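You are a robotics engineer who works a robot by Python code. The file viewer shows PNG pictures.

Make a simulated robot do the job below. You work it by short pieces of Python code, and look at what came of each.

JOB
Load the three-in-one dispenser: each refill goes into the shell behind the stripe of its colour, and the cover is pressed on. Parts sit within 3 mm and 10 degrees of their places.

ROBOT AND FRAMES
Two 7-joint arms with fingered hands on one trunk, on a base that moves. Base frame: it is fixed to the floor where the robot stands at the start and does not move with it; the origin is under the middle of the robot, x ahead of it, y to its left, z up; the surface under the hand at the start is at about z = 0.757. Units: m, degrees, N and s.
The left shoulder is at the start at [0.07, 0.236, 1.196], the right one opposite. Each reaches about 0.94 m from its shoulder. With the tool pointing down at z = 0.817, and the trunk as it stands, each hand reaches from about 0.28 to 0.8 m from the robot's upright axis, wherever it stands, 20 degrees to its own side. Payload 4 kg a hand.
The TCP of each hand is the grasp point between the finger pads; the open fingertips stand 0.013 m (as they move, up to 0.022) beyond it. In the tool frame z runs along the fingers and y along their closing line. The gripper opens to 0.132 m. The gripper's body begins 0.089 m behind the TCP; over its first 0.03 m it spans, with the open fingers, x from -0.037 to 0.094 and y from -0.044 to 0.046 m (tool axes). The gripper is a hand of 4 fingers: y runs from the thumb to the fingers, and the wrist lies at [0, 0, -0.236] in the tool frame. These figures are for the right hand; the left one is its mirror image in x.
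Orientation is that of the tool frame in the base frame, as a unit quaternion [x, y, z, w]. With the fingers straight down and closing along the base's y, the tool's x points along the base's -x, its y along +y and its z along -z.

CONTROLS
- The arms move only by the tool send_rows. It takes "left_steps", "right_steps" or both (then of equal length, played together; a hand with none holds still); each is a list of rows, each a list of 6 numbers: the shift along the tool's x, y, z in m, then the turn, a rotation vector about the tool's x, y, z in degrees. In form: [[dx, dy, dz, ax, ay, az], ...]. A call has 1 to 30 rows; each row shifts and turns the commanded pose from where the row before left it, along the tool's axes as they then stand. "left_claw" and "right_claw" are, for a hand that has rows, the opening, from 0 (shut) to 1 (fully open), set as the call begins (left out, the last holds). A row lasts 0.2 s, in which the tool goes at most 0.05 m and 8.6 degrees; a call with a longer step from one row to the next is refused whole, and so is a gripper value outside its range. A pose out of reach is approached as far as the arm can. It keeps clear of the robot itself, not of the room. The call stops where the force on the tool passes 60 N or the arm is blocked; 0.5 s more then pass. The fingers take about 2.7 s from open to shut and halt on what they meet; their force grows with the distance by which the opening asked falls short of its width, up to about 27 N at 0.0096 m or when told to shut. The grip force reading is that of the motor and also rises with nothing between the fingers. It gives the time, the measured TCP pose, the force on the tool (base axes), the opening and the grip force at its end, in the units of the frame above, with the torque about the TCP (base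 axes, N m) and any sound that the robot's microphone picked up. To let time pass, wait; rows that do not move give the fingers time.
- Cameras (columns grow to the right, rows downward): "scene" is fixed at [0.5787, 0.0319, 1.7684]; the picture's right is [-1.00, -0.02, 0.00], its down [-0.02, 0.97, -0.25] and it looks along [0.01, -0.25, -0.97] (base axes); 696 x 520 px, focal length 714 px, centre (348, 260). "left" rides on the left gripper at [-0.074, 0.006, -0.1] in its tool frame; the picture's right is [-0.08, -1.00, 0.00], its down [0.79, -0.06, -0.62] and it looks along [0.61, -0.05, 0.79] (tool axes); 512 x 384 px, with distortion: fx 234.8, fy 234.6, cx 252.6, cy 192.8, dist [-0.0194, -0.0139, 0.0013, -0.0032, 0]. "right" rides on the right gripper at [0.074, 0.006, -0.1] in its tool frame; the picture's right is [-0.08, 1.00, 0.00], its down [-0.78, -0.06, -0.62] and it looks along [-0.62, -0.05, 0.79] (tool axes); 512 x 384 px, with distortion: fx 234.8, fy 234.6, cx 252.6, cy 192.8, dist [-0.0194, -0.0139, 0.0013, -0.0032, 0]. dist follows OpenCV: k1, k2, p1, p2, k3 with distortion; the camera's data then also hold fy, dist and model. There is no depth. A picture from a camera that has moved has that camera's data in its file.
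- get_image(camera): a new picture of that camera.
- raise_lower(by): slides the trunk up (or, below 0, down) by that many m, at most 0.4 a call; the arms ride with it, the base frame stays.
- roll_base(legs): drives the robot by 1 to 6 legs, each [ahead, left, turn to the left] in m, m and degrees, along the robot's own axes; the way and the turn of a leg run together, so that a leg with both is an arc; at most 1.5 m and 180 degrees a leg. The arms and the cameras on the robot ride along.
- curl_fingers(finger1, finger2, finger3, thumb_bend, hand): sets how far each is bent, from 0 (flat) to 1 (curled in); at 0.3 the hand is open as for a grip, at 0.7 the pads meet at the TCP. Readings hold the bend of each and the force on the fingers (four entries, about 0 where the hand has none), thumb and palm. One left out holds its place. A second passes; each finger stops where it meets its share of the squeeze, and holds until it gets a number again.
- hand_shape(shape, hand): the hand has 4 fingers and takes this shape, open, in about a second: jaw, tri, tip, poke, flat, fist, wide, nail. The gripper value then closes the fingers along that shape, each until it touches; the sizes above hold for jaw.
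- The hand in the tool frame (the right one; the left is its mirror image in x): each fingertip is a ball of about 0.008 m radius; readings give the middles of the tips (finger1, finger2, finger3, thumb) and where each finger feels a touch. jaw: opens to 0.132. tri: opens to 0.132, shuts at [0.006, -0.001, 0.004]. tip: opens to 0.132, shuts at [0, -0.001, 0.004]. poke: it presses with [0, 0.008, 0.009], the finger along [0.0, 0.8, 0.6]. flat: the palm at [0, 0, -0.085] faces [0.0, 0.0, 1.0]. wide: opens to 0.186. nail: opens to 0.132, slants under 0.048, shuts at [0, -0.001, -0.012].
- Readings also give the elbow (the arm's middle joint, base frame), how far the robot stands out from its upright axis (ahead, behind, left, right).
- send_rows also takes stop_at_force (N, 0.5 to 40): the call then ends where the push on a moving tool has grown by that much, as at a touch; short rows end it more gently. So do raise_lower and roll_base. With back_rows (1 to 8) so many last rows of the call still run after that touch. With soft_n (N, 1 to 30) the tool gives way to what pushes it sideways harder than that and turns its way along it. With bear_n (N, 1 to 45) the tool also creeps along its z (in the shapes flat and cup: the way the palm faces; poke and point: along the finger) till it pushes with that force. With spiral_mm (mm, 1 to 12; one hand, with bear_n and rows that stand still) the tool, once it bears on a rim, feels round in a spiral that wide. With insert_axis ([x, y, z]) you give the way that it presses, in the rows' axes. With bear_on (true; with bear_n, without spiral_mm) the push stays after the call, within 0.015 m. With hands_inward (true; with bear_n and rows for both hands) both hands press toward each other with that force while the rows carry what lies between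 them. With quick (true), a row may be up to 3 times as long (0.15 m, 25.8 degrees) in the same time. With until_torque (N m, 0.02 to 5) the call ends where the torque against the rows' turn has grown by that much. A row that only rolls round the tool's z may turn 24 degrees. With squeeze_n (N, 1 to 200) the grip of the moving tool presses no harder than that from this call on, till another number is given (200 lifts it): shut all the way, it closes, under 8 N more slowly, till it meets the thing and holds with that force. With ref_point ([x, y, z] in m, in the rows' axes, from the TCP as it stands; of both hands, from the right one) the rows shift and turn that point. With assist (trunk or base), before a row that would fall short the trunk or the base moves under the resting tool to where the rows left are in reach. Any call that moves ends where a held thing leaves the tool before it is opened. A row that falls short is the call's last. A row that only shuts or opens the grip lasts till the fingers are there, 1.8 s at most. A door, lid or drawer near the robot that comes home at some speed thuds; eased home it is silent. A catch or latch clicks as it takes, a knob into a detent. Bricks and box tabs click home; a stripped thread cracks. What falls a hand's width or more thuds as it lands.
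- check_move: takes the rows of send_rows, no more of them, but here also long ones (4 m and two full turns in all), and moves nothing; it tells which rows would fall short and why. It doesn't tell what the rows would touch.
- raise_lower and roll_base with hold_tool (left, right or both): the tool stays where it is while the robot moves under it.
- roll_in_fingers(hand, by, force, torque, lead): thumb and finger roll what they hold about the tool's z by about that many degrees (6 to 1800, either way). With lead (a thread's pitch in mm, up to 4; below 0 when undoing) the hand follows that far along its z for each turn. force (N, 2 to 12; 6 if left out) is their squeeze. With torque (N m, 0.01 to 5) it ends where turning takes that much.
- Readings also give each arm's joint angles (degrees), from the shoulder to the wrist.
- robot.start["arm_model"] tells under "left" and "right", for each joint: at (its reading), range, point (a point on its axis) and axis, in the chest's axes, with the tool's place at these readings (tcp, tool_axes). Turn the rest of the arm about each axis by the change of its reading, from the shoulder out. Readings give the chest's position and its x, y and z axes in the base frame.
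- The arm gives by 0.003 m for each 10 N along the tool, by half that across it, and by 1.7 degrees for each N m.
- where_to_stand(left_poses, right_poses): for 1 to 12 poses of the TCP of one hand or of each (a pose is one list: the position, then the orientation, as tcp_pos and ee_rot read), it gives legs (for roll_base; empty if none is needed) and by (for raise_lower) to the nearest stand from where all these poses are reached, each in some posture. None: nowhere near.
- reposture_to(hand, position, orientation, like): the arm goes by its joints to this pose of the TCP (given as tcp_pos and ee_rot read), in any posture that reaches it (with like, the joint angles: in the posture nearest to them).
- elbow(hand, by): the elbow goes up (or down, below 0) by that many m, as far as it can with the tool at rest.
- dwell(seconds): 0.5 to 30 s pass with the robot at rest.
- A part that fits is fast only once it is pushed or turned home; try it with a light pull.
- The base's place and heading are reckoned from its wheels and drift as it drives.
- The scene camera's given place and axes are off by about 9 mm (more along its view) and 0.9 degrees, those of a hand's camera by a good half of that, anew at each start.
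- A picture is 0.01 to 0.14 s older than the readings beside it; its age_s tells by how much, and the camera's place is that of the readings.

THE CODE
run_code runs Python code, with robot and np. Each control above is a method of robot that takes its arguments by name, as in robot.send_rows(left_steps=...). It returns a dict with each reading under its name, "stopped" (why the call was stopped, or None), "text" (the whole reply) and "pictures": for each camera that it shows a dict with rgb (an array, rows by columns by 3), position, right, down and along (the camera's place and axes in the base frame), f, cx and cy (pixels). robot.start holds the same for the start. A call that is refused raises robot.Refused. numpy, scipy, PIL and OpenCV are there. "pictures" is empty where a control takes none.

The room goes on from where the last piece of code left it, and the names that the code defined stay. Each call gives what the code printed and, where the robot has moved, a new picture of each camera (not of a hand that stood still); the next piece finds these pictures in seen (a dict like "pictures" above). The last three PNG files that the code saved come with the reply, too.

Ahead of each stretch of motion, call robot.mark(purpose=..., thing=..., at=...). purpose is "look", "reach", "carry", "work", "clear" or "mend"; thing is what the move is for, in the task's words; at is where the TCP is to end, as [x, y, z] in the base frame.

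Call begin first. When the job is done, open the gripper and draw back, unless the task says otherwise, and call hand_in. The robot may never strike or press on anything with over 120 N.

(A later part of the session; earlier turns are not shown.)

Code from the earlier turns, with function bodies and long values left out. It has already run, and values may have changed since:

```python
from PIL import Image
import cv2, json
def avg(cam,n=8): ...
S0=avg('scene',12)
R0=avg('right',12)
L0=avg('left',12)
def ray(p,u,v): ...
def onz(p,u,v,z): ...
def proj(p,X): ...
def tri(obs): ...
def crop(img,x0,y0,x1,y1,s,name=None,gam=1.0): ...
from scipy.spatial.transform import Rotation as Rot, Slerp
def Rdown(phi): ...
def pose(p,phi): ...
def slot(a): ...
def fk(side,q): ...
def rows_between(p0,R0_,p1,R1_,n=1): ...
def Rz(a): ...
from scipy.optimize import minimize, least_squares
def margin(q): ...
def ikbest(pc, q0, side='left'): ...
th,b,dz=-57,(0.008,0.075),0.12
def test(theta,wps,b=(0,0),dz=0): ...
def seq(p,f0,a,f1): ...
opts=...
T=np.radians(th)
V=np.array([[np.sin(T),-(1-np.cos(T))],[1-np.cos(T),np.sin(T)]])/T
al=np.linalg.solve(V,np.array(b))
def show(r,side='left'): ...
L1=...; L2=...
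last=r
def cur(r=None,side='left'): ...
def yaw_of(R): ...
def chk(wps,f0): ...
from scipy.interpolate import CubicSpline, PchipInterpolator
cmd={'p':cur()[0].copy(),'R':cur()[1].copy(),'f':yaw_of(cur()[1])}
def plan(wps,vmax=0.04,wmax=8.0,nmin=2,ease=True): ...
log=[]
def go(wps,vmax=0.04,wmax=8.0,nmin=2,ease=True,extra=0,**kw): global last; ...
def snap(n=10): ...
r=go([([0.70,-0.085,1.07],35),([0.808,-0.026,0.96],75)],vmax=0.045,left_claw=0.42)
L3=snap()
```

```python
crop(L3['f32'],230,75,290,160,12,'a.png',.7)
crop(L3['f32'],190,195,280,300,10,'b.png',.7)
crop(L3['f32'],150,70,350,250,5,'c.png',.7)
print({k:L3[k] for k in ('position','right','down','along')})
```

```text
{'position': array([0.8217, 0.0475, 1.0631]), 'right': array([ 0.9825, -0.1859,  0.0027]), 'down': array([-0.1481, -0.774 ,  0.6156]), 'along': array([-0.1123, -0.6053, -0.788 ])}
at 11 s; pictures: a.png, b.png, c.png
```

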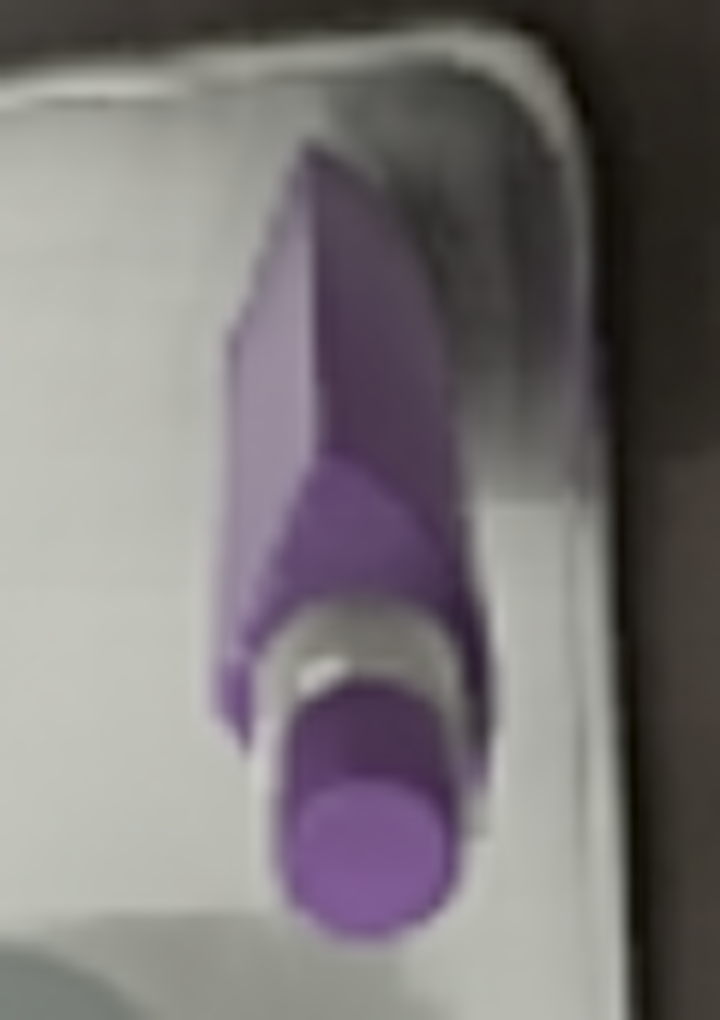

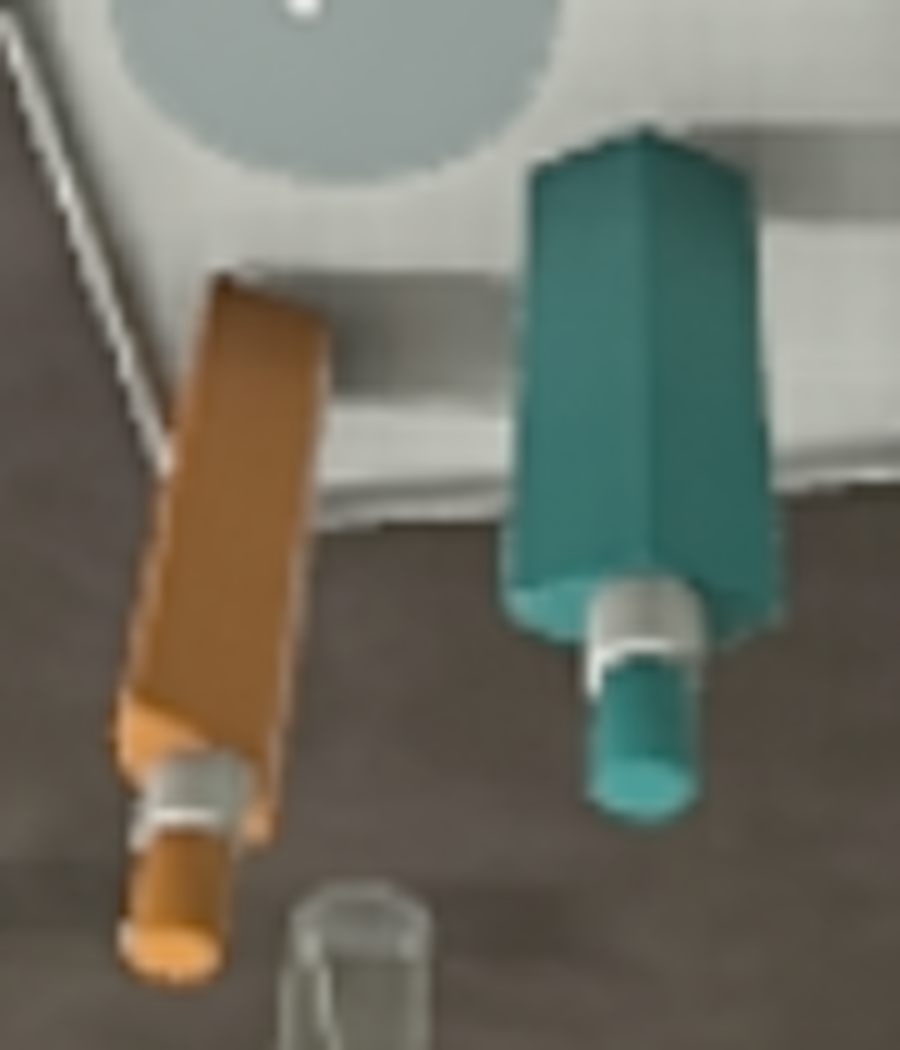

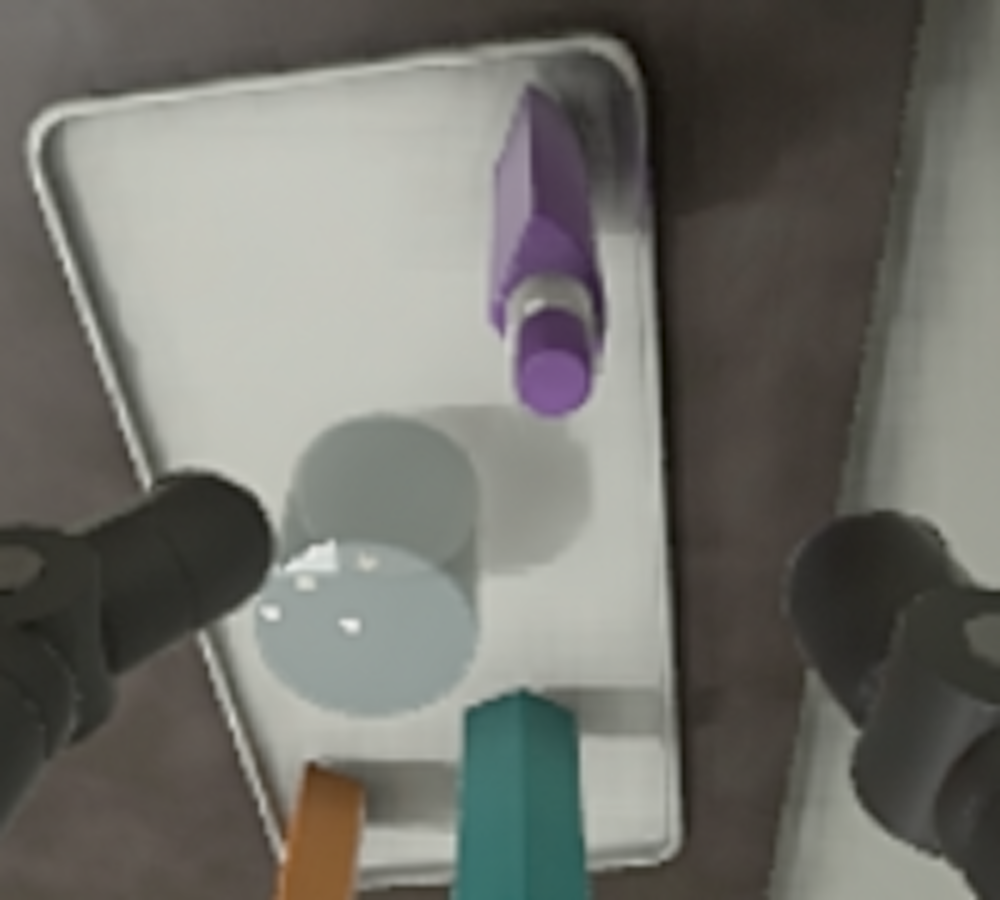

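```python
from scipy.ndimage import map_coordinates, gaussian_filter
PAR={};PRI={}
def par(name,val,sig):
    PAR[name]=np.array(val,float).ravel().copy();PRI[name]=(PAR[name].copy(),np.broadcast_to(np.array(sig,float),PAR[name].shape).copy())
par('cam_left',np.zeros(6),[.0035]*3+[.007]*3);par('cam_right',np.zeros(6),[.0035]*3+[.007]*3)
par('cam_scene',np.zeros(6),[.006,.006,.012]+[.011]*3);par('odo',np.zeros(3),[.008,.008,.03])
par('ztab',[0.757],.002);par('ztray',[0.003],.0015)
# refill: R arc radius, a apex offset, H body, d head axis from arc centre, rc,hc collar, rh,hh head
par('rdim',[.0245,.002,.088,.014,.0082,.012,.0062,.02],[.003,.001,.01,.003,.002,.005,.002,.008])
par('purple',[.81,-.024,np.radians(-2)],[.03,.03,.5]);par('orange',[.703,-.236,np.radians(-166)],[.03,.03,.5]);par('teal',[.776,-.207,np.radians(-101)],[.03,.03,.5])
VW={}
def addview(name,q,kind,frame='odo'):
    VW[name]=dict(q=q,kind=kind,frame=frame,img=gaussian_filter(q['f32'],(.5,.5,0)))
    if kind!='scene': par('v_'+name,np.zeros(6),[.0006]*3+[.0015]*3)
addview('S0',S0,'scene','w');addview('R0',R0,'right','w');addview('L0',L0,'left','w');addview('L1',L1,'left');addview('L2',L2,'left');addview('L3',L3,'left')
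def cam(name,Pp=None):
    Pp=Pp or PAR;v=VW[name];q=v['q'];Rc=np.array([q['right'],q['down'],q['along']]).T;o=np.array(q['position'],float)
    U,_,Vt=np.linalg.svd(Rc);Rc=U@Vt
    e=Pp['cam_'+v['kind']];o=o+Rc@e[:3];Rc=Rc@Rot.from_rotvec(e[3:]).as_matrix()
    if 'v_'+name in Pp:
        e=Pp['v_'+name];o=o+e[:3];Rc=Rot.from_rotvec(e[3:]).as_matrix()@Rc
    if v['frame']=='w':
        e=Pp['odo'];M=Rz(np.degrees(e[2]));o=M@o+[e[0],e[1],0];Rc=M@Rc
    c={k:q[k] for k in ('f','cx','cy','fy','dist') if k in q};c.update(position=o,right=Rc[:,0],down=Rc[:,1],along=Rc[:,2]);return c
def opose(ob,Pp=None):
    Pp=Pp or PAR;e=Pp[ob]
    if len(e)==3:
        z=Pp['ztab'][0]+(0 if ob.startswith('shell') else Pp['ztray'][0]);return np.array([e[0],e[1],z]),Rz(np.degrees(e[2]))
    return e[:3],Rot.from_rotvec([e[4],e[5],0]).as_matrix()@Rz(np.degrees(e[3]))
def wedge(D):
    R,a,H,d=D[:4];s=-a*.5+np.sqrt(R*R-.75*a*a);A=np.array([a-d,0]);C=A+s*np.array([.5,.8660254]);return A,C,np.arctan2(C[1],C[0]+d)
def rcurve(c,t,Pp):
    D=Pp['rdim'];R,a,H,d,rc,hc,rh,hh=D;A,C,al=wedge(D);t=np.asarray(t,float);o=np.ones_like(t);k=c[0]
    if k=='flat': Cc=C*[1,c[1]];return np.c_[A[0]+(Cc[0]-A[0])*t,Cc[1]*t,o*H*c[2]]
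    if k=='arc': return np.c_[R*np.cos(al*(2*t-1))-d,R*np.sin(al*(2*t-1)),o*H*c[1]]
    if k=='vert': Q=A if c[1]==0 else C*[1,c[1]];return np.c_[o*Q[0],o*Q[1],t*H]
    if k=='asil': return np.c_[o*(R*np.cos(c[1])-d),o*R*np.sin(c[1]),t*H]
    if k=='ring':
        r,z=[(rc,H),(rc,H+hc),(rh,H+hc),(rh,H+hc+hh)][c[1]];return np.c_[r*np.cos(2*np.pi*t),r*np.sin(2*np.pi*t),o*z]
    if k=='csil':
        r,z0,z1=[(rc,H,H+hc),(rh,H+hc,H+hc+hh)][c[1]];return np.c_[o*r*np.cos(c[2]),o*r*np.sin(c[2]),z0+(z1-z0)*t]
def rinside(X,D,m=.00015):
    R,a,H,d,rc,hc,rh,hh=D;x=X[...,0]+d;y=X[...,1];z=X[...,2];rr=np.hypot(X[...,0],y)
    b=(np.hypot(x,y)<R-m)&((x-a)*.8660254-np.abs(y)*.5>m)&(z>m)&(z<H-m)
    return b|((rr<rc-m)&(z>H-2*m)&(z<H+hc-m))|((rr<rh-m)&(z>H)&(z<H+hc+hh-m))
def rcurves(oc):
    D=PAR['rdim'];R,a,H,d,rc,hc,rh,hh=D;al=wedge(D)[2]
    cs=[('flat',s,z) for s in (1,-1) for z in (0,1)]+[('arc',0),('arc',1)]+[('vert',s) for s in (0,1,-1)]+[('ring',i) for i in range(4)]
    for s in (1,-1):
        an=np.arctan2(oc[1],oc[0]+d)+s*np.arccos(min(1,R/np.hypot(oc[0]+d,oc[1])));an=(an+np.pi)%(2*np.pi)-np.pi
        if abs(an)<al: cs.append(('asil',an))
        for i,r_ in enumerate((rc,rh)): cs.append(('csil',i,np.arctan2(oc[1],oc[0])+s*np.arccos(min(1,r_/np.hypot(oc[0],oc[1])))))
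    return cs
MODELS={'refill':(rcurves,rcurve,lambda X:rinside(X,PAR['rdim']))}
def mtype(ob): return 'shell' if ob.startswith('shell') else 'cover' if ob.startswith('cover') else 'refill'
def samples(vn,ob,step=1.5):
    c=cam(vn);o,R=opose(ob);oc=R.T@(c['position']-o);cs,cf,ins=MODELS[mtype(ob)];out=[]
    for cv in cs(oc):
        uv=proj(c,cf(cv,np.linspace(0,1,30),PAR)@R.T+o);Ln=np.linalg.norm(np.diff(uv,axis=0),axis=1).sum()
        n=max(2,int(Ln/step));t=(np.arange(n)+.5)/n;X=cf(cv,t,PAR)
        dv=oc-X;dv/=np.linalg.norm(dv,axis=1)[:,None]
        vis=~ins(X[:,None,:]+dv[:,None,:]*np.r_[np.linspace(.0003,.004,12),np.linspace(.005,.14,90)][None,:,None]).any(1)
        uv=proj(c,X@R.T+o);tg=proj(c,cf(cv,t+1e-4,PAR)@R.T+o)-uv;tg/=np.linalg.norm(tg,axis=1)[:,None]+1e-12
        h,w=VW[vn]['img'].shape[:2];vis&=(uv[:,0]>4)&(uv[:,0]<w-5)&(uv[:,1]>4)&(uv[:,1]<h-5)
        if 'mask' in VW[vn]:
            ii=np.clip(np.round(uv).astype(int),0,[w-1,h-1]);vis&=~VW[vn]['mask'][ii[:,1],ii[:,0]]
        if vis.any(): out.append((cv,t[vis],uv[vis],np.c_[-tg[vis,1],tg[vis,0]]))
    return out
def measure(vn,ob,rad=2.0,thr=5):
    img=VW[vn]['img'];G=[];s=np.arange(-rad-1,rad+1.01,.1)
    for cv,t,uv,n in samples(vn,ob):
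        Q=uv[:,None,:]+n[:,None,:]*s[None,:,None]
        I=np.stack([map_coordinates(img[...,k],[Q[...,1],Q[...,0]],order=3,mode='nearest',prefilter=False) for k in range(3)],-1)
        if cv[0].startswith('ridge'):
            Y=I.mean(-1);g=(2*Y[:,10:-10]-Y[:,:-20]-Y[:,20:])
        else: g=np.linalg.norm(I[:,15:-5]-I[:,5:-15],axis=-1)
        ss=s[10:-10];pk=np.zeros_like(g,bool);pk[:,1:-1]=(g[:,1:-1]>g[:,:-2])&(g[:,1:-1]>=g[:,2:])
        sc=np.where(pk,g*np.exp(-.5*(ss/(rad*.8))**2),0);j=sc.argmax(1);ok=(sc.max(1)>0)&(g[np.arange(len(j)),j]>thr)
        if ok.any(): G.append(dict(v=vn,ob=ob,cv=cv,t=t[ok],m=(uv+n*ss[j][:,None])[ok],n=n[ok]))
    return G
PTS=[]  # (view, object or None, function of params -> local point, uv, sigma)
def solve(G,free,pts=(),sig=.6,verbose=True):
    idx=np.cumsum([0]+[len(PAR[k]) for k in free]);x0=np.concatenate([PAR[k] for k in free]);sc=np.concatenate([PRI[k][1] for k in free]);mu=np.concatenate([PRI[k][0] for k in free])
    vs=set([g['v'] for g in G]+[p[0] for p in pts]);obs=set([g['ob'] for g in G]+[p[1] for p in pts if p[1]])
    def res(y,raw=False):
        x=x0+y*sc;Pp=dict(PAR);Pp.update({k:x[idx[i]:idx[i+1]] for i,k in enumerate(free)})
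        C={v:cam(v,Pp) for v in vs};O={o:opose(o,Pp) for o in obs};out=[]
        for g in G:
            o,R=O[g['ob']];out.append(((proj(C[g['v']],MODELS[mtype(g['ob'])][1](g['cv'],g['t'],Pp)@R.T+o)-g['m'])*g['n']).sum(1))
        e=np.concatenate(out) if out else np.zeros(0);ep=[]
        for v,ob,fn,uv,sg in pts:
            X=np.array(fn(Pp))
            if ob: X=O[ob][1]@X+O[ob][0]
            ep.append((proj(C[v],X)[0]-uv)/(1 if raw else sg))
        ep=np.concatenate(ep) if ep else np.zeros(0)
        if raw: return e,ep
        c=.35;e=np.sign(e)*c*np.sqrt(np.log1p((e/c)**2))/sig
        return np.r_[e,ep,(x-mu)/sc]
    r=least_squares(res,np.zeros(len(x0)),max_nfev=12,diff_step=None,jac='2-point')
    e,ep=res(r.x,True);x=x0+r.x*sc;sd=np.sqrt(np.diag(np.linalg.inv(r.jac.T@r.jac)))*sc
    for i,k in enumerate(free): PAR[k]=x[idx[i]:idx[i+1]]
    if verbose:
        print('edges',len(e),'med',np.median(np.abs(e)) if len(e) else 0,'pts rms',np.sqrt(np.mean(ep**2)) if len(ep) else 0)
        for i,k in enumerate(free):
            if not k.startswith(('v_','pt_')): print(' ',k,PAR[k],'+-',sd[idx[i]:idx[i+1]])
    return e,ep
def overlay(vn,obs,s=None,name=None,pad=6,gam=.7,box=None):
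    S=[x for ob in obs for x in samples(vn,ob,1.0)];uv=np.concatenate([x[2] for x in S]);h,w=VW[vn]['img'].shape[:2]
    x0,y0=np.maximum(0,np.floor(uv.min(0)-pad)).astype(int);x1,y1=np.minimum([w,h],np.ceil(uv.max(0)+pad)).astype(int)
    if box: x0,y0,x1,y1=box
    s=s or max(2,int(900/max(x1-x0,y1-y0)));a=np.ascontiguousarray(crop(VW[vn]['q']['f32'],x0,y0,x1,y1,s,None,gam))
    for u,v in uv: cv2.circle(a,(int((u-x0+.5)*s),int((v-y0+.5)*s)),1,(255,255,0),-1)
    if name: Image.fromarray(a).save(name)
    return a
def hcat(ims,name):
    H=max(a.shape[0] for a in ims);Image.fromarray(np.hstack([np.pad(a,((0,H-a.shape[0]),(0,4),(0,0))) for a in ims])).save(name)
def cp(x0,y0,s,X,Y): return np.array([x0+X/s-.5,y0+Y/s-.5])
top=lambda P:[0,0,P['rdim'][2]+P['rdim'][5]+P['rdim'][7]]
def cor(sg,z): return lambda P:[*(wedge(P['rdim'])[0] if sg==0 else wedge(P['rdim'])[1]*[1,sg]),z*P['rdim'][2]]
pts=[('L3','purple',top,cp(230,75,12,368,858),.5),('L3','purple',cor(1,0),cp(230,75,12,312,140),.7),('L3','purple',cor(1,1),cp(230,75,12,325,455),.7),('L3','purple',cor(0,0),cp(230,75,12,230,330),.7),
('L3','teal',top,cp(190,195,10,643,790),.5),('L3','teal',cor(0,0),cp(190,195,10,645,126),.7),('L3','teal',cor(-1,0),cp(190,195,10,532,173),.7),('L3','teal',cor(1,0),cp(190,195,10,750,175),.7),('L3','teal',cor(-1,1),cp(190,195,10,505,595),.7),
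('L3','orange',top,cp(190,195,10,174,955),.5),('L3','orange',cor(-1,0),cp(190,195,10,218,272),.7),('L3','orange',cor(0,0),cp(190,195,10,330,322),.7),('L3','orange',cor(-1,1),cp(190,195,10,125,690),.7),
('S0','orange',top,cp(180,210,10,772,188),.5),('S0','orange',cor(-1,0),cp(180,210,10,905,558),.7),('S0','orange',cor(-1,1),cp(180,210,10,835,388),.7),
('S0','teal',top,cp(180,210,10,201,390),.5),('S0','teal',cor(-1,0),cp(180,210,10,497,644),.7),('S0','teal',cor(0,0),cp(180,210,10,343,691),.7),('S0','teal',cor(1,1),cp(180,210,10,105,413),.7),
('S0','purple',top,cp(145,295,8,130,768),.7),('S0','purple',cor(0,0),cp(145,295,8,374,826),.7),('S0','purple',cor(1,0),cp(145,295,8,299,936),.7),('S0','purple',cor(-1,1),cp(145,295,8,190,655),.7),
('R0','orange',top,cp(285,180,10,465,660),.7),('R0','teal',top,cp(285,180,10,568,897),.7),('R0','orange',cor(1,0),cp(285,180,10,228,222),.8),('R0','orange',cor(-1,1),cp(285,180,10,533,497),.8)]
def tie(name,X,obs,sg=.8):
    par('pt_'+name,X,.05)
    return [(v,None,(lambda P,n=name:P['pt_'+n]),np.array(uv,float),sg) for v,uv in obs.items()]
ties=tie('shell',[.3546,-.1284,.844],dict(S0=cp(475,285,11,525,392),L0=cp(345,120,11,522,520),L1=cp(175,105,12,333,573),L2=cp(90,50,7,863,522)))
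ties+=tie('pcap',[.52,-.12,.873],dict(S0=cp(260,290,5,688,158),L0=cp(0,0,2,913,129),L1=cp(0,0,2,160,212),L2=cp(90,50,7,215,237),R0=cp(0,0,2,891,271)))
ties+=tie('kcap',[.524,-.025,.852],dict(S0=cp(260,290,5,671,555),L0=cp(0,0,2,751,94),L2=cp(90,50,7,128,509),R0=cp(0,0,2,1006,257)))
ties+=tie('k2',[.673,-.438,.868],dict(S0=cp(0,0,1.6,461,151),R0=cp(0,0,2,420,467),L3=cp(0,0,2,443,673)),1.2)
ties+=tie('clr',[.576,-.41,.869],dict(S0=cp(0,0,1.6,573,182),R0=cp(0,0,2,434,370),L3=cp(0,0,2,340,668)),1.2)
free=[k for k in PAR]
e,ep=solve([],free,pts+ties);print(np.round(ep.reshape(-1,2).T,1))
hcat([overlay('L3',['purple']),overlay('L3',['teal','orange'])],'a.png')
hcat([overlay('S0',['purple'],14),overlay('S0',['teal','orange'],10)],'b.png')
```

```text
edges 0 med 0 pts rms 0.343509634238491
  cam_left [ 0.0001 -0.0013  0.0008  0.0023  0.002  -0.0059] +- [0.0017 0.0019 0.002  0.0036 0.0038 0.0038]
  cam_right [ 0.0002 -0.0016 -0.001  -0.0029  0.0012 -0.0009] +- [0.003  0.0026 0.0025 0.0053 0.0055 0.0051]
  cam_scene [-0.0001  0.001  -0.0037  0.007  -0.0026  0.0061] +- [0.004  0.0041 0.0045 0.0041 0.0043 0.0057]
  odo [-0.0015  0.0021 -0.0155] +- [0.0025 0.0039 0.0064]
  ztab [0.7575] +- [0.0018]
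  ztray [0.0033] +- [0.0014]
  rdim [0.0235 0.0021 0.0906 0.0135 0.0082 0.0115 0.0062 0.0186] +- [0.0006 0.0009 0.0011 0.001  0.002  0.0042 0.002  0.0043]
  purple [ 0.812  -0.0418 -0.0504] +- [0.0015 0.0015 0.0241]
  orange [ 0.7008 -0.2508 -2.8639] +- [0.0015 0.0017 0.0378]
  teal [ 0.774  -0.2235 -1.8167] +- [0.0016 0.0017 0.0281]
[[-0.  -0.   0.  -0.1 -0.  -0.  -0.4  0.2  0.1 -0.1 -0.1 -0.3  0.8 -0.   0.3 -0.1 -0.1 -0.1  0.4  0.2 -0.1 -0.2 -0.3  0.4  0.4  0.2 -0.5  0.1 -0.2
   0.1  0.3 -0.1  0.4  0.3 -0.3  0.1 -0.3 -0.  -0.2  0.   0.1 -0.2 -0.   0.  -0.2 -0.   0.2]
 [ 0.1 -0.  -1.   1.5 -0.  -0.1 -0.5  0.3  0.3 -0.4 -0.5 -0.6  0.9 -0.1 -0.3 -0.1 -0.1  0.1 -0.5  0.4 -0.  -0.1 -0.1  0.6 -0.2  0.6 -0.  -0.1  0.
   0.   0.1  0.1  0.5 -0.   0.5 -0.6 -0.2 -0.3 -0.  -0.   0.1  0.1 -0.3  0.3  0.2 -0.4  0.5]]
at 11 s; pictures: a.png, b.png
```

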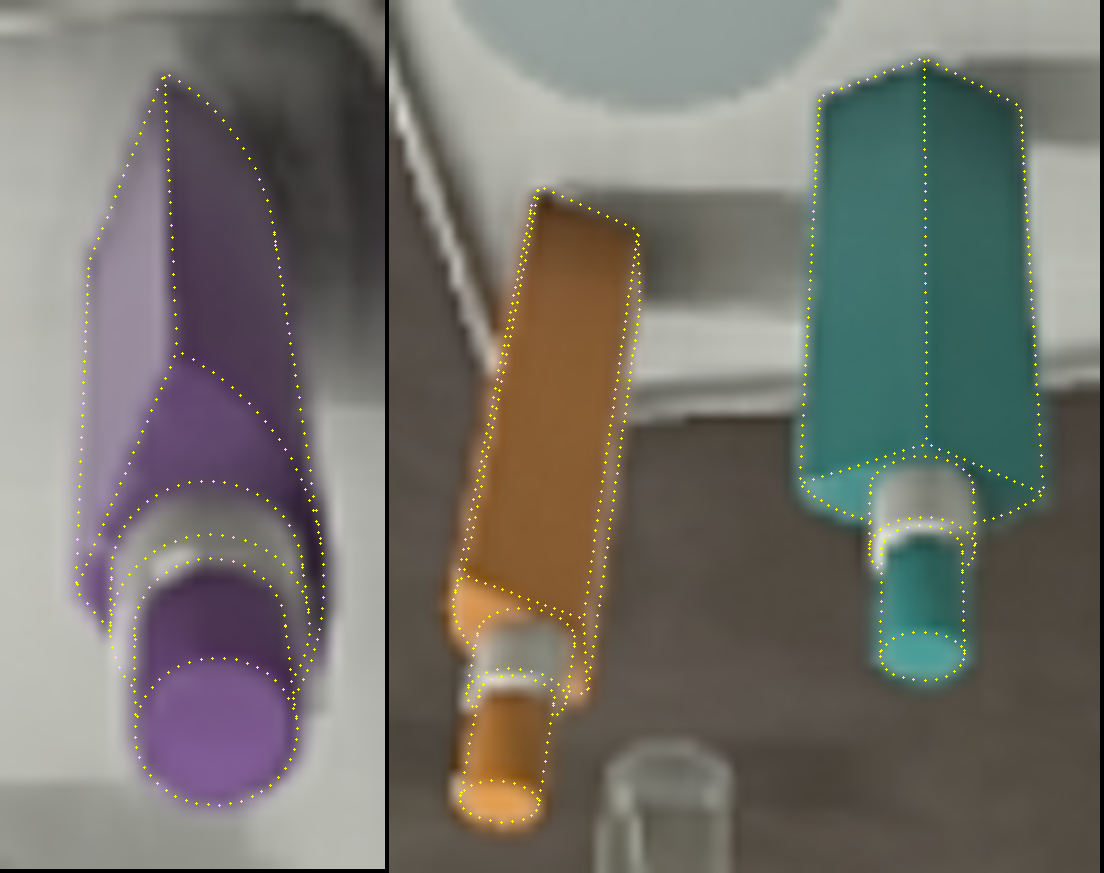

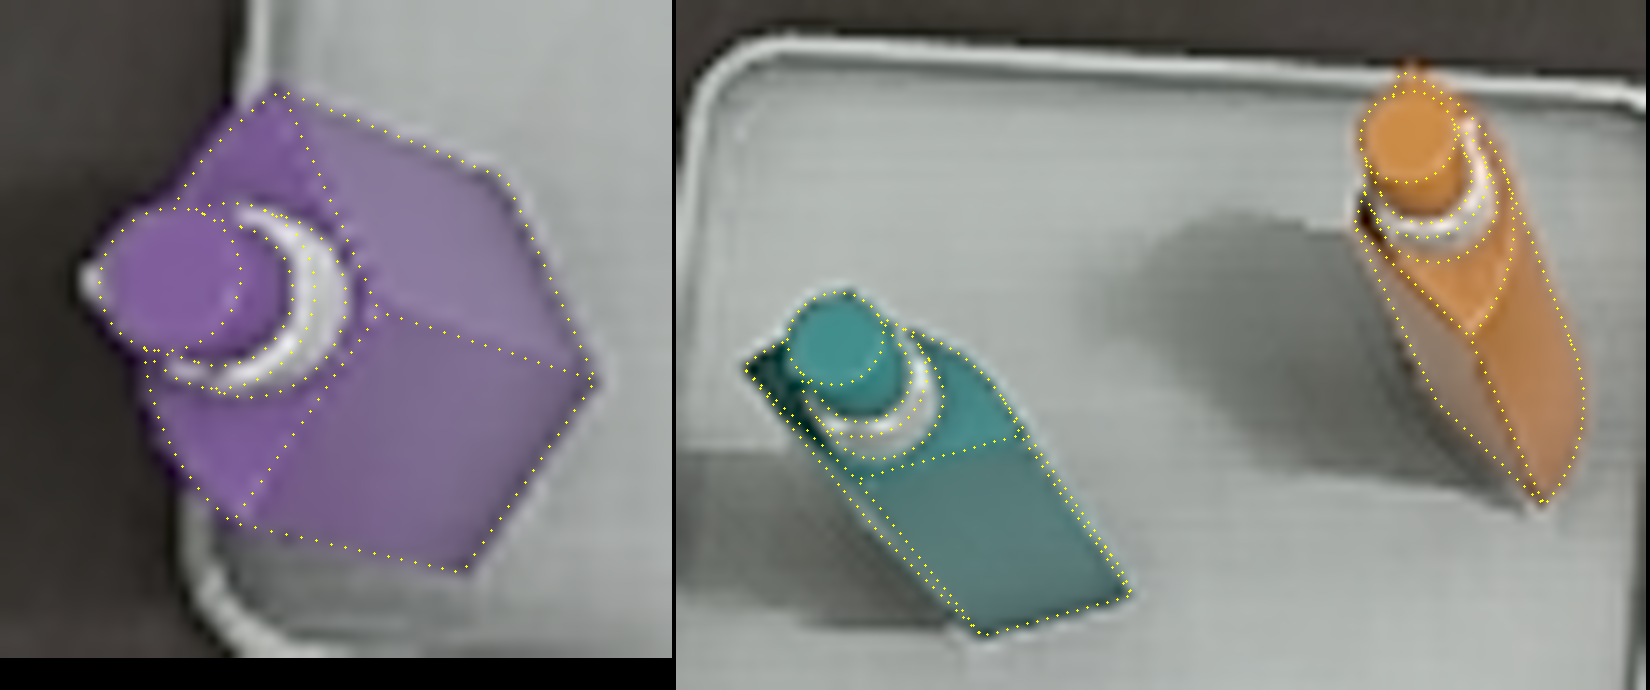

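```python
def toolpose(vn,Pp=None):
    Pp=Pp or PAR;p,R=cur(VW[vn]['q']['r']);e=Pp['v_'+vn];o=np.array(VW[vn]['q']['position']);M=Rot.from_rotvec(e[3:]).as_matrix()
    q=VW[vn]['q'];Rc=np.array([q['right'],q['down'],q['along']]).T
    Rt=Rc@RCT.T; pt=o-Rt@PCT
    return o+e[:3]+M@(pt-o),M@Rt
Ms=[];Os=[]
for q in (L1,L2,L3):
    p,R=cur(q['r']);Rc=np.array([q['right'],q['down'],q['along']]).T;Ms.append(R.T@Rc);Os.append(R.T@(q['position']-p))
print(np.array(Os));RCT=Rot.from_matrix(Ms).mean().as_matrix();PCT=np.mean(Os,0);print(RCT)
def tipuv(vn):
    p,R=toolpose(vn);return proj(cam(vn),np.array(VW[vn]['q']['r']['left_fingertips'])@R.T+p)
print(tipuv('L3'),tipuv('L2'))
def circ_overlay(vn,i,rad=.008,s=12):
    p,R=toolpose(vn);c=cam(vn);X=R@np.array(VW[vn]['q']['r']['left_fingertips'][i])+p;d=X-c['position'];d/=np.linalg.norm(d)
    e1=np.cross(d,[0,0,1]);e1/=np.linalg.norm(e1);e2=np.cross(d,e1);t=np.linspace(0,2*np.pi,60)
    uv=proj(c,X+rad*(np.outer(np.cos(t),e1)+np.outer(np.sin(t),e2)));m=uv.mean(0).astype(int);x0,y0=m-24
    a=np.ascontiguousarray(crop(VW[vn]['q']['f32'],x0,y0,x0+48,y0+48,s,None,.5))
    for u,v in uv: cv2.circle(a,(int((u-x0+.5)*s),int((v-y0+.5)*s)),1,(255,255,0),-1)
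    return a
hcat([circ_overlay('L3',1),circ_overlay('L3',3),circ_overlay('L2',3)],'b.png')
for it in range(3):
    G=[]
    for vn,obs in dict(L3=['purple','teal','orange'],S0=['purple','teal','orange'],R0=['orange']).items():
        for ob in obs: G+=measure(vn,ob,1.5)
    solve(G,free,ties,verbose=it==2)
hcat([overlay('L3',['purple']),overlay('L3',['teal','orange'])],'a.png')
```

```text
[[-0.0735  0.0037 -0.1009]
 [-0.0726  0.005  -0.1011]
 [-0.0736  0.0073 -0.099 ]]
[[-0.0757  0.7855  0.6142]
 [-0.9971 -0.0606 -0.0454]
 [ 0.0015 -0.6158  0.7879]]
[[ 10.6512 146.0192]
 [187.186  176.9331]
 [ 56.03   224.2104]
 [319.8156 189.7567]] [[ 28.1733 143.1471]
 [111.5823 172.1656]
 [ 69.3365 220.7404]
 [386.5062 194.4201]]
edges 1279 med 0.20431766251827044 pts rms 0.27720444639727027
  cam_left [-0.0002 -0.0009  0.0017  0.0028  0.0019 -0.0058] +- [0.0014 0.0016 0.0018 0.0024 0.003  0.0034]
  cam_right [ 0.     -0.0008 -0.0014  0.0026  0.0009 -0.0007] +- [0.0028 0.0025 0.0023 0.0045 0.0043 0.0046]
  cam_scene [-0.0014  0.003  -0.0038  0.0092 -0.0004  0.0073] +- [0.0026 0.0027 0.0042 0.0018 0.0022 0.0057]
  odo [-0.0007  0.0032 -0.0169] +- [0.0024 0.0036 0.0062]
  ztab [0.7574] +- [0.0018]
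  ztray [0.0032] +- [0.0014]
  rdim [0.0234 0.0012 0.0918 0.0129 0.008  0.0127 0.0065 0.0161] +- [0.0003 0.0003 0.0006 0.0003 0.0001 0.0003 0.0001 0.0003]
  purple [ 0.8118 -0.0423 -0.0185] +- [0.0013 0.0014 0.0086]
  orange [ 0.7003 -0.251  -2.8436] +- [0.0013 0.0016 0.0093]
  teal [ 0.7738 -0.2235 -1.8115] +- [0.0014 0.0016 0.0101]
at 11 s; pictures: b.png, a.png
```

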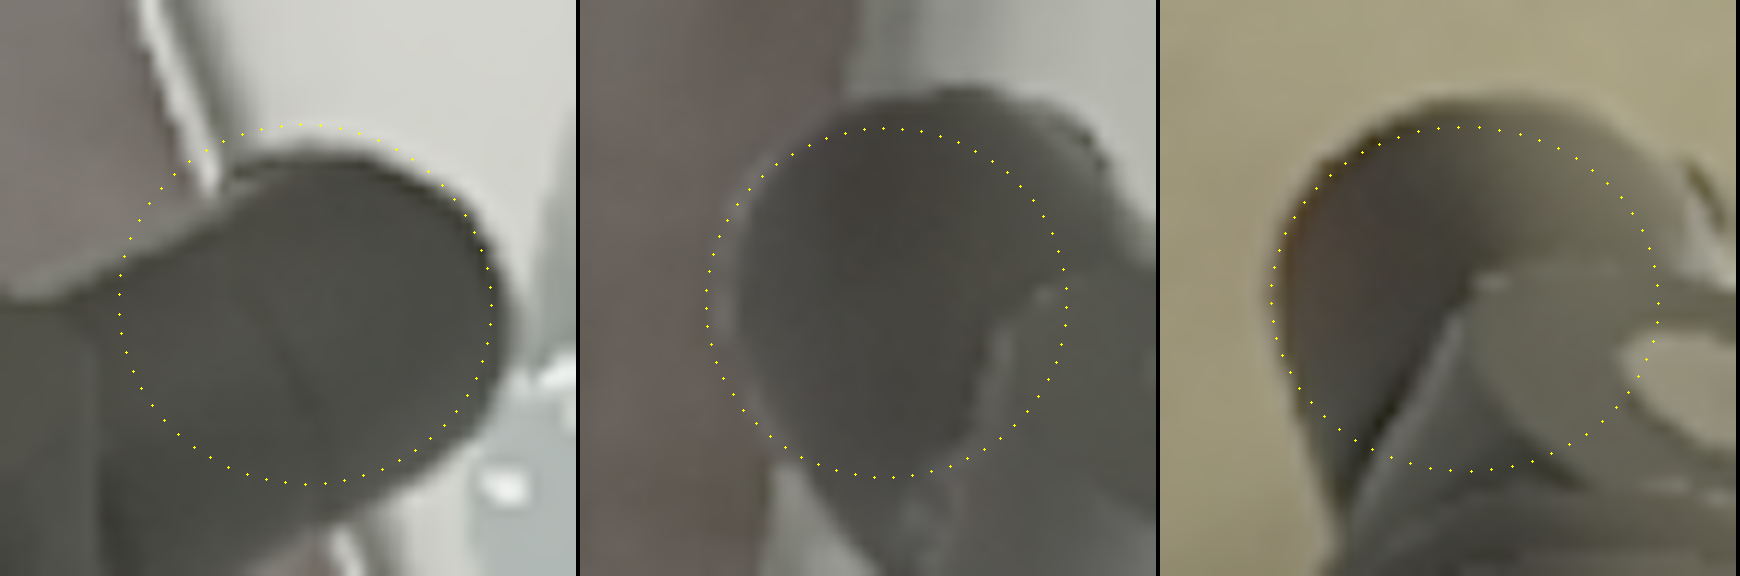

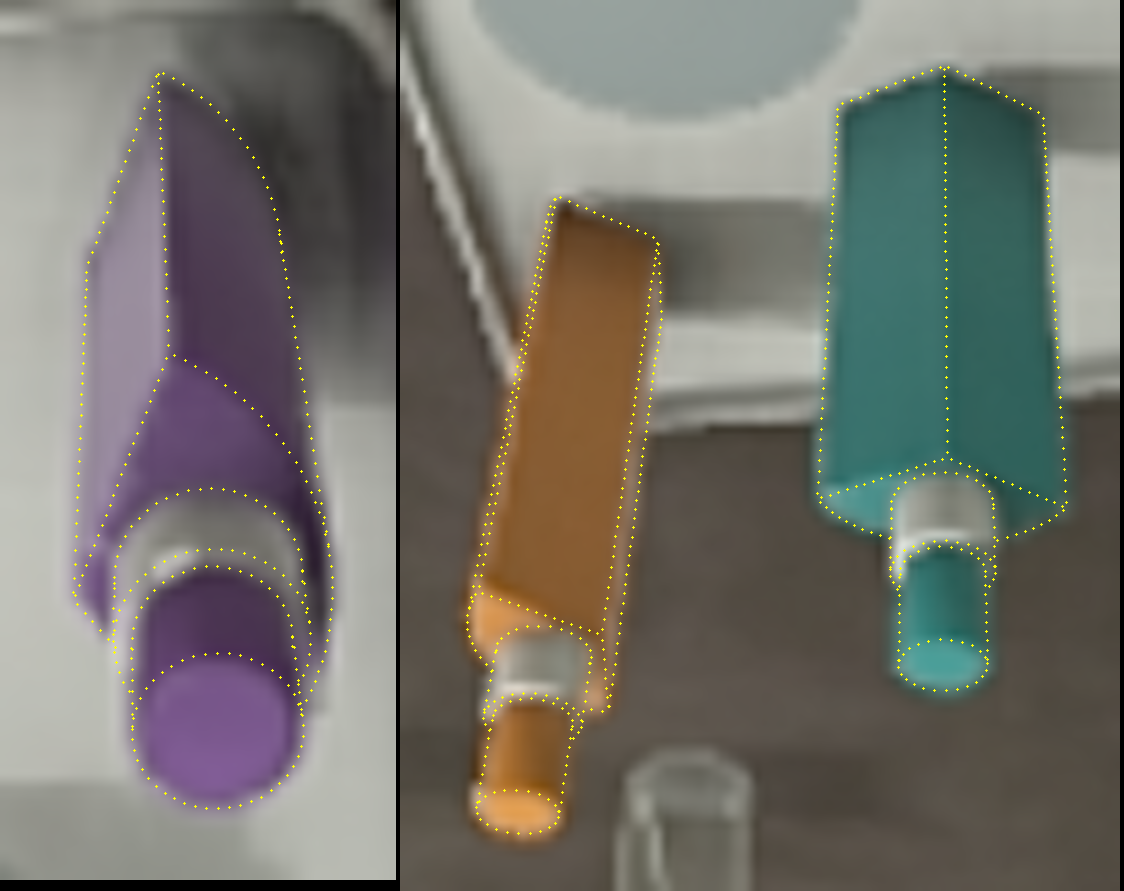

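```python
g=robot.get_image(camera='left');print([k for k in g if k!='pictures']);print(g['text'][:600])
for i in range(3):
    g=robot.get_image(camera='left');print(g['pictures']['left']['position'],g['pictures']['left']['along'])
print(seen['left']['position'],last['pictures']['left']['position'] if last['pictures'] else None)
PCT=np.array([-0.074,0.006,-0.1])
def sync(q=None):
    q=q or robot.get_image(camera='left')['pictures']['left']
    Rc=np.array([q['right'],q['down'],q['along']]).T;R=Rot.from_matrix(Rc@RCT.T).as_matrix();return np.array(q['position'])-R@PCT,R
print(sync(),cur())
```

```text
['stopped', 'text', 'taken']
taken
[0.8217 0.0475 1.0631] [-0.1123 -0.6053 -0.788 ]
[0.8217 0.0475 1.0631] [-0.1123 -0.6053 -0.788 ]
[0.8217 0.0475 1.0631] [-0.1123 -0.6053 -0.788 ]
[0.8217 0.0475 1.0631] None
(array([ 0.8087, -0.0256,  0.9631]), array([[-0.2598, -0.9657,  0.0042],
       [-0.9657,  0.2598, -0.0005],
       [-0.0006, -0.0042, -1.    ]])) (array([ 0.81  , -0.0254,  0.964 ]), array([[-0.2607, -0.9654,  0.0044],
       [-0.9654,  0.2607,  0.0008],
       [-0.002 , -0.004 , -1.    ]]))
at 11 s; pictures: none, as the robot has not moved
```

```python
def est(q=None,r=None):
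    p1,R1=sync(q);p2,R2=cur(r);return (p1+p2)/2,Rot.from_matrix([R1,R2]).mean().as_matrix()
def resync(w=1.0,q=None):
    p,R=est(q);cmd['p']=cmd['p']+(p-cmd['p'])*w
    cmd['R']=Rot.from_rotvec(Rot.from_matrix(R@cmd['R'].T).as_rotvec()*w).as_matrix()@cmd['R']
    f=yaw_of(cmd['R']);cmd['f']=f+360*np.round((cmd['f']-f)/360)
def fixcam(q):
    p,R=est(q,q['r']);q['raw']={k:q[k] for k in ('position','right','down','along')}
    Rc=R@RCT;q.update(position=p+R@PCT,right=Rc[:,0],down=Rc[:,1],along=Rc[:,2],tp=p,tR=R);return q
for q in (L1,L2,L3): fixcam(q)
def snap(n=10):
    q=avg('left',n);q['r']=last;q['cmd']=dict(cmd);return fixcam(q)
GS={}
def refit(views,free,rad=1.5,its=3,pts=()):
    for it in range(its):
        for vn,obs in views.items():
            for ob in obs: GS[(vn,ob)]=measure(vn,ob,rad if it==0 else min(rad,1.5))
        G=[g for vn,obs in views.items() for ob in obs for g in GS[(vn,ob)]]
        solve(G,free,pts,verbose=it==its-1)
base_views=dict(L3=['purple','teal','orange'],S0=['purple','teal','orange'],R0=['orange'])
refit(base_views,free,its=1,pts=ties)
resync(0.8)
def grasp_p(ob,f,z):
    o,_=opose(ob);return np.r_[o[:2],z]-Rdown(f)@[0,-0.0006,0]
pg=grasp_p('purple',75,0.867);print(pg)
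robot.mark(purpose='reach',thing='purple refill',at=[float(x) for x in pg])
r=go([(pg+[0,0,0.045],75),(pg,75)],vmax=0.016,left_claw=0.28,stop_at_force=None) if 0 else go([(pg+[0,0,0.045],75),(pg,75)],vmax=0.016,left_claw=0.28)
L4=snap();addview('L4',L4,'left')
overlay('L4',['purple'],name='a.png',pad=40)
```

```text
edges 1281 med 0.21287958656071915 pts rms 0.2770064697808979
  cam_left [-0.0003 -0.001   0.0019  0.0023  0.0022 -0.0061] +- [0.0014 0.0016 0.0018 0.0024 0.003  0.0034]
  cam_right [-0.0001 -0.0009 -0.0015  0.0026  0.0012 -0.0007] +- [0.0028 0.0025 0.0023 0.0045 0.0043 0.0046]
  cam_scene [-0.0011  0.0036 -0.004   0.0097 -0.0006  0.0075] +- [0.0026 0.0027 0.0042 0.0018 0.0022 0.0057]
  odo [-0.0001  0.0033 -0.0172] +- [0.0024 0.0036 0.0062]
  ztab [0.7575] +- [0.0018]
  ztray [0.0033] +- [0.0014]
  rdim [0.0234 0.0012 0.0918 0.0129 0.008  0.013  0.0066 0.0158] +- [0.0003 0.0003 0.0006 0.0003 0.0001 0.0003 0.0001 0.0003]
  purple [ 0.8123 -0.0423 -0.0188] +- [0.0013 0.0014 0.0086]
  orange [ 0.7008 -0.2511 -2.8436] +- [0.0013 0.0016 0.0094]
  teal [ 0.7743 -0.2235 -1.8122] +- [0.0014 0.0016 0.0101]
[ 0.8117 -0.0422  0.867 ]
t 13.4 stopped None | p [0.811, -0.0428, 0.8651] q [-0.608, 0.794, 0.004, -0.001] F [-0.3, -0.7, 0.4] T [0.02, 0.0, -0.01] w 0.0358 gf 0.0
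  ff [0.0, 0.1, 0.1, 0.1, 0.0, 0.1] tips [[-0.0227, 0.1034, -0.0117], [-0.0005, 0.0255, 0.0054], [0.0243, 0.1036, -0.0113], [0.0004, -0.0277, 0.0041]] j [87.2, 61.3, -120.8, 53.4, -61.8, 18.2, -48.1] base [0.0104, 0.0739, -60.3] chest [0.0126, 0.0697, 1.3205]
   ["left joints allow a turn about the tool's z of: [130.0, -240.0]"]
  rows 10 err mm [-0.7 -0.6 -1.9] deg [ 0.29  0.37 -0.11]
at 13 s; pictures: scene, left, a.png
```

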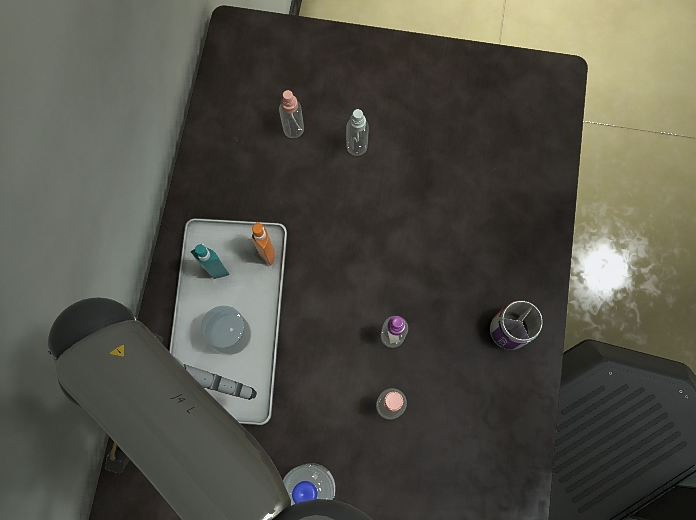

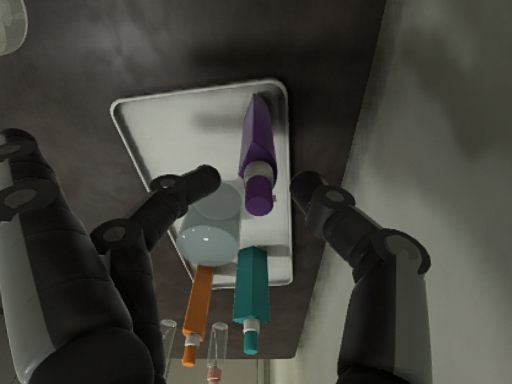

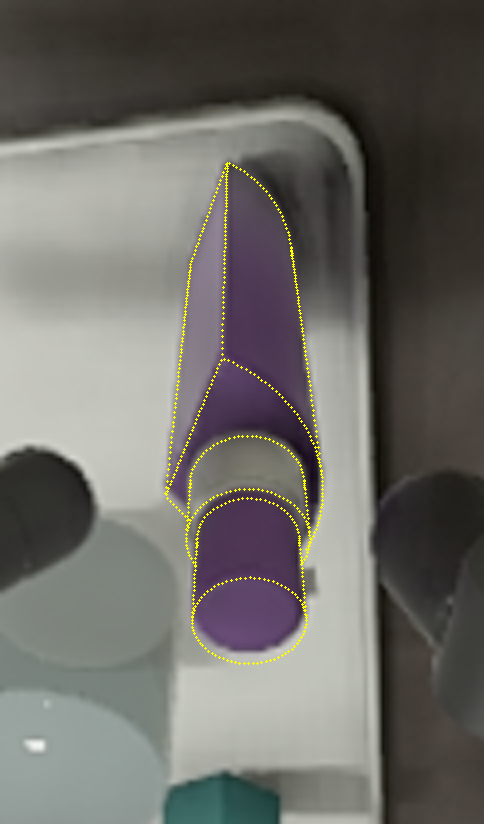

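```python
base_views['L4']=['purple','teal','orange']
free=[k for k in PAR]
refit(base_views,free,rad=2.5,its=3,pts=ties)
def intool(vn,ob,z):
    p,R=toolpose(vn);o,Ro=opose(ob);return R.T@(o+Ro@[0,0,z]-p),Rot.from_matrix(Ro).as_euler('ZYX',degrees=True)
D=PAR['rdim']
for z in (D[2],D[2]+D[5],D[2]+D[5]+D[7]): print(intool('L4','purple',z))
print(PAR['v_L4'],PAR['v_L3'],toolpose('L4')[0],L4['tp'],cmd['p'])
hcat([overlay('L4',['purple']),circ_overlay('L4',1),circ_overlay('L4',3)],'a.png')
```

```text
edges 2209 med 0.21502923287315273 pts rms 0.2706550256142052
  cam_left [-0.0002 -0.0007  0.0013  0.0022  0.0037 -0.0063] +- [0.0012 0.0015 0.0017 0.0014 0.0027 0.0033]
  cam_right [-0.0012 -0.0008 -0.0017  0.0027  0.0008  0.0002] +- [0.0027 0.0025 0.0023 0.0044 0.0042 0.0045]
  cam_scene [-0.0014  0.0028 -0.0057  0.0099 -0.0009  0.0067] +- [0.0025 0.0026 0.004  0.0018 0.0022 0.0056]
  odo [-0.0007  0.0046 -0.0183] +- [0.0023 0.0035 0.0061]
  ztab [0.7571] +- [0.0017]
  ztray [0.0031] +- [0.0014]
  rdim [0.0234 0.001  0.0916 0.0128 0.0079 0.013  0.0066 0.0161] +- [0.0002 0.0002 0.0005 0.0002 0.0001 0.0002 0.     0.0002]
  purple [ 0.8126 -0.0423 -0.0247] +- [0.0012 0.0013 0.0057]
  orange [ 0.7008 -0.2516 -2.842 ] +- [0.0012 0.0015 0.007 ]
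  teal [ 0.7745 -0.224  -1.804 ] +- [0.0013 0.0015 0.0082]
(array([-0.0021, -0.0026,  0.0136]), array([-1.4162,  0.    ,  0.    ]))
(array([-0.0022, -0.0025,  0.0006]), array([-1.4162,  0.    ,  0.    ]))
(array([-0.0022, -0.0024, -0.0155]), array([-1.4162,  0.    ,  0.    ]))
[-0.     -0.0002  0.0005 -0.0008 -0.0003  0.0011] [ 0.      0.0002 -0.0007  0.001   0.0002 -0.0008] [ 0.8097 -0.0437  0.8654] [ 0.8096 -0.0434  0.8649] [ 0.8117 -0.0422  0.867 ]
at 13 s; pictures: a.png
```

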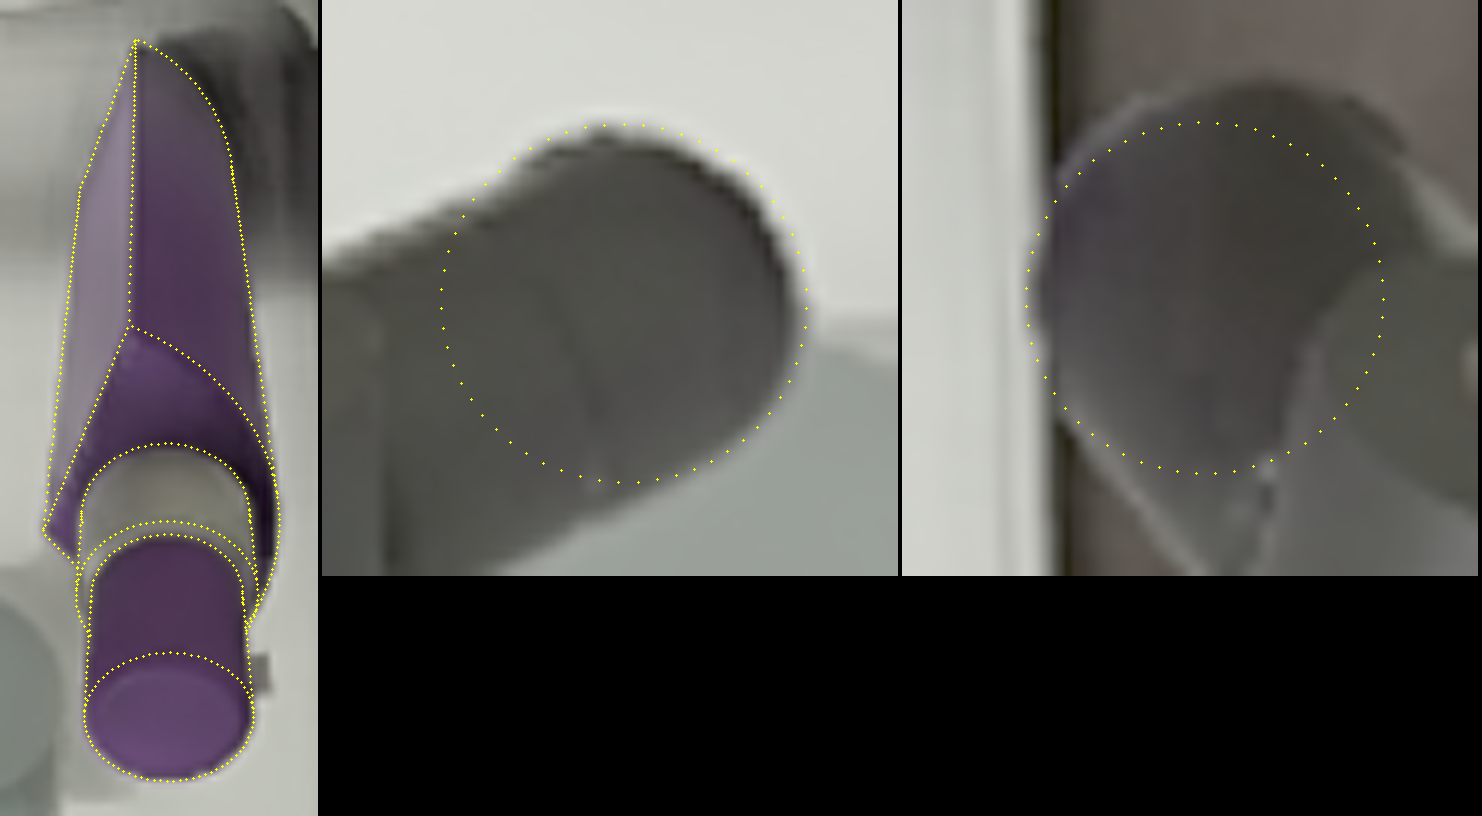

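```python
def nudge(d_tool,**kw):
    return go([(cmd['p']+cmd['R']@np.array(d_tool),cmd['f'])],nmin=1,**kw)
r=nudge([-0.0020,-0.0015,-0.0013],left_claw=0.19)
L5=snap();addview('L5',L5,'left')
refit(dict(L5=['purple','teal','orange']),['v_L5'],rad=2.5,its=3)
print(intool('L5','purple',D[2]),PAR['v_L5'],tipuv('L5'))
overlay('L5',['purple'],name='a.png',pad=30)
```

```text
t 14.1 stopped None | p [0.8126, -0.0411, 0.8669] q [-0.608, 0.794, 0.004, -0.001] F [-0.2, 0.3, 0.1] T [0.01, 0.01, 0.01] w 0.0288 gf 3.7
  ff [0.0, 0.1, 0.0, 0.0, 0.0, 0.1] tips [[-0.0227, 0.1034, -0.0117], [0.0, 0.0205, 0.0044], [0.0243, 0.1036, -0.0113], [-0.0001, -0.0234, 0.0024]] j [87.4, 61.3, -120.9, 52.8, -62.0, 18.5, -48.6] base [0.0104, 0.0739, -60.3] chest [0.0125, 0.07, 1.3205]
   ["left joints allow a turn about the tool's z of: [130.0, -240.0]"]
  rows 1 err mm [-1.1 -0.5 -1.4] deg [ 0.29  0.37 -0.11]
edges 948 med 0.20325299884398618 pts rms 0
(array([ 0.0004, -0.0011,  0.0153]), array([-1.4162,  0.    ,  0.    ])) [-0.0005  0.0002  0.0002 -0.0006  0.     -0.0009] [[ 11.3796 146.3038]
 [215.0005 181.2999]
 [ 56.66   224.6682]
 [296.4512 188.962 ]]
at 14 s; pictures: scene, left, a.png
```

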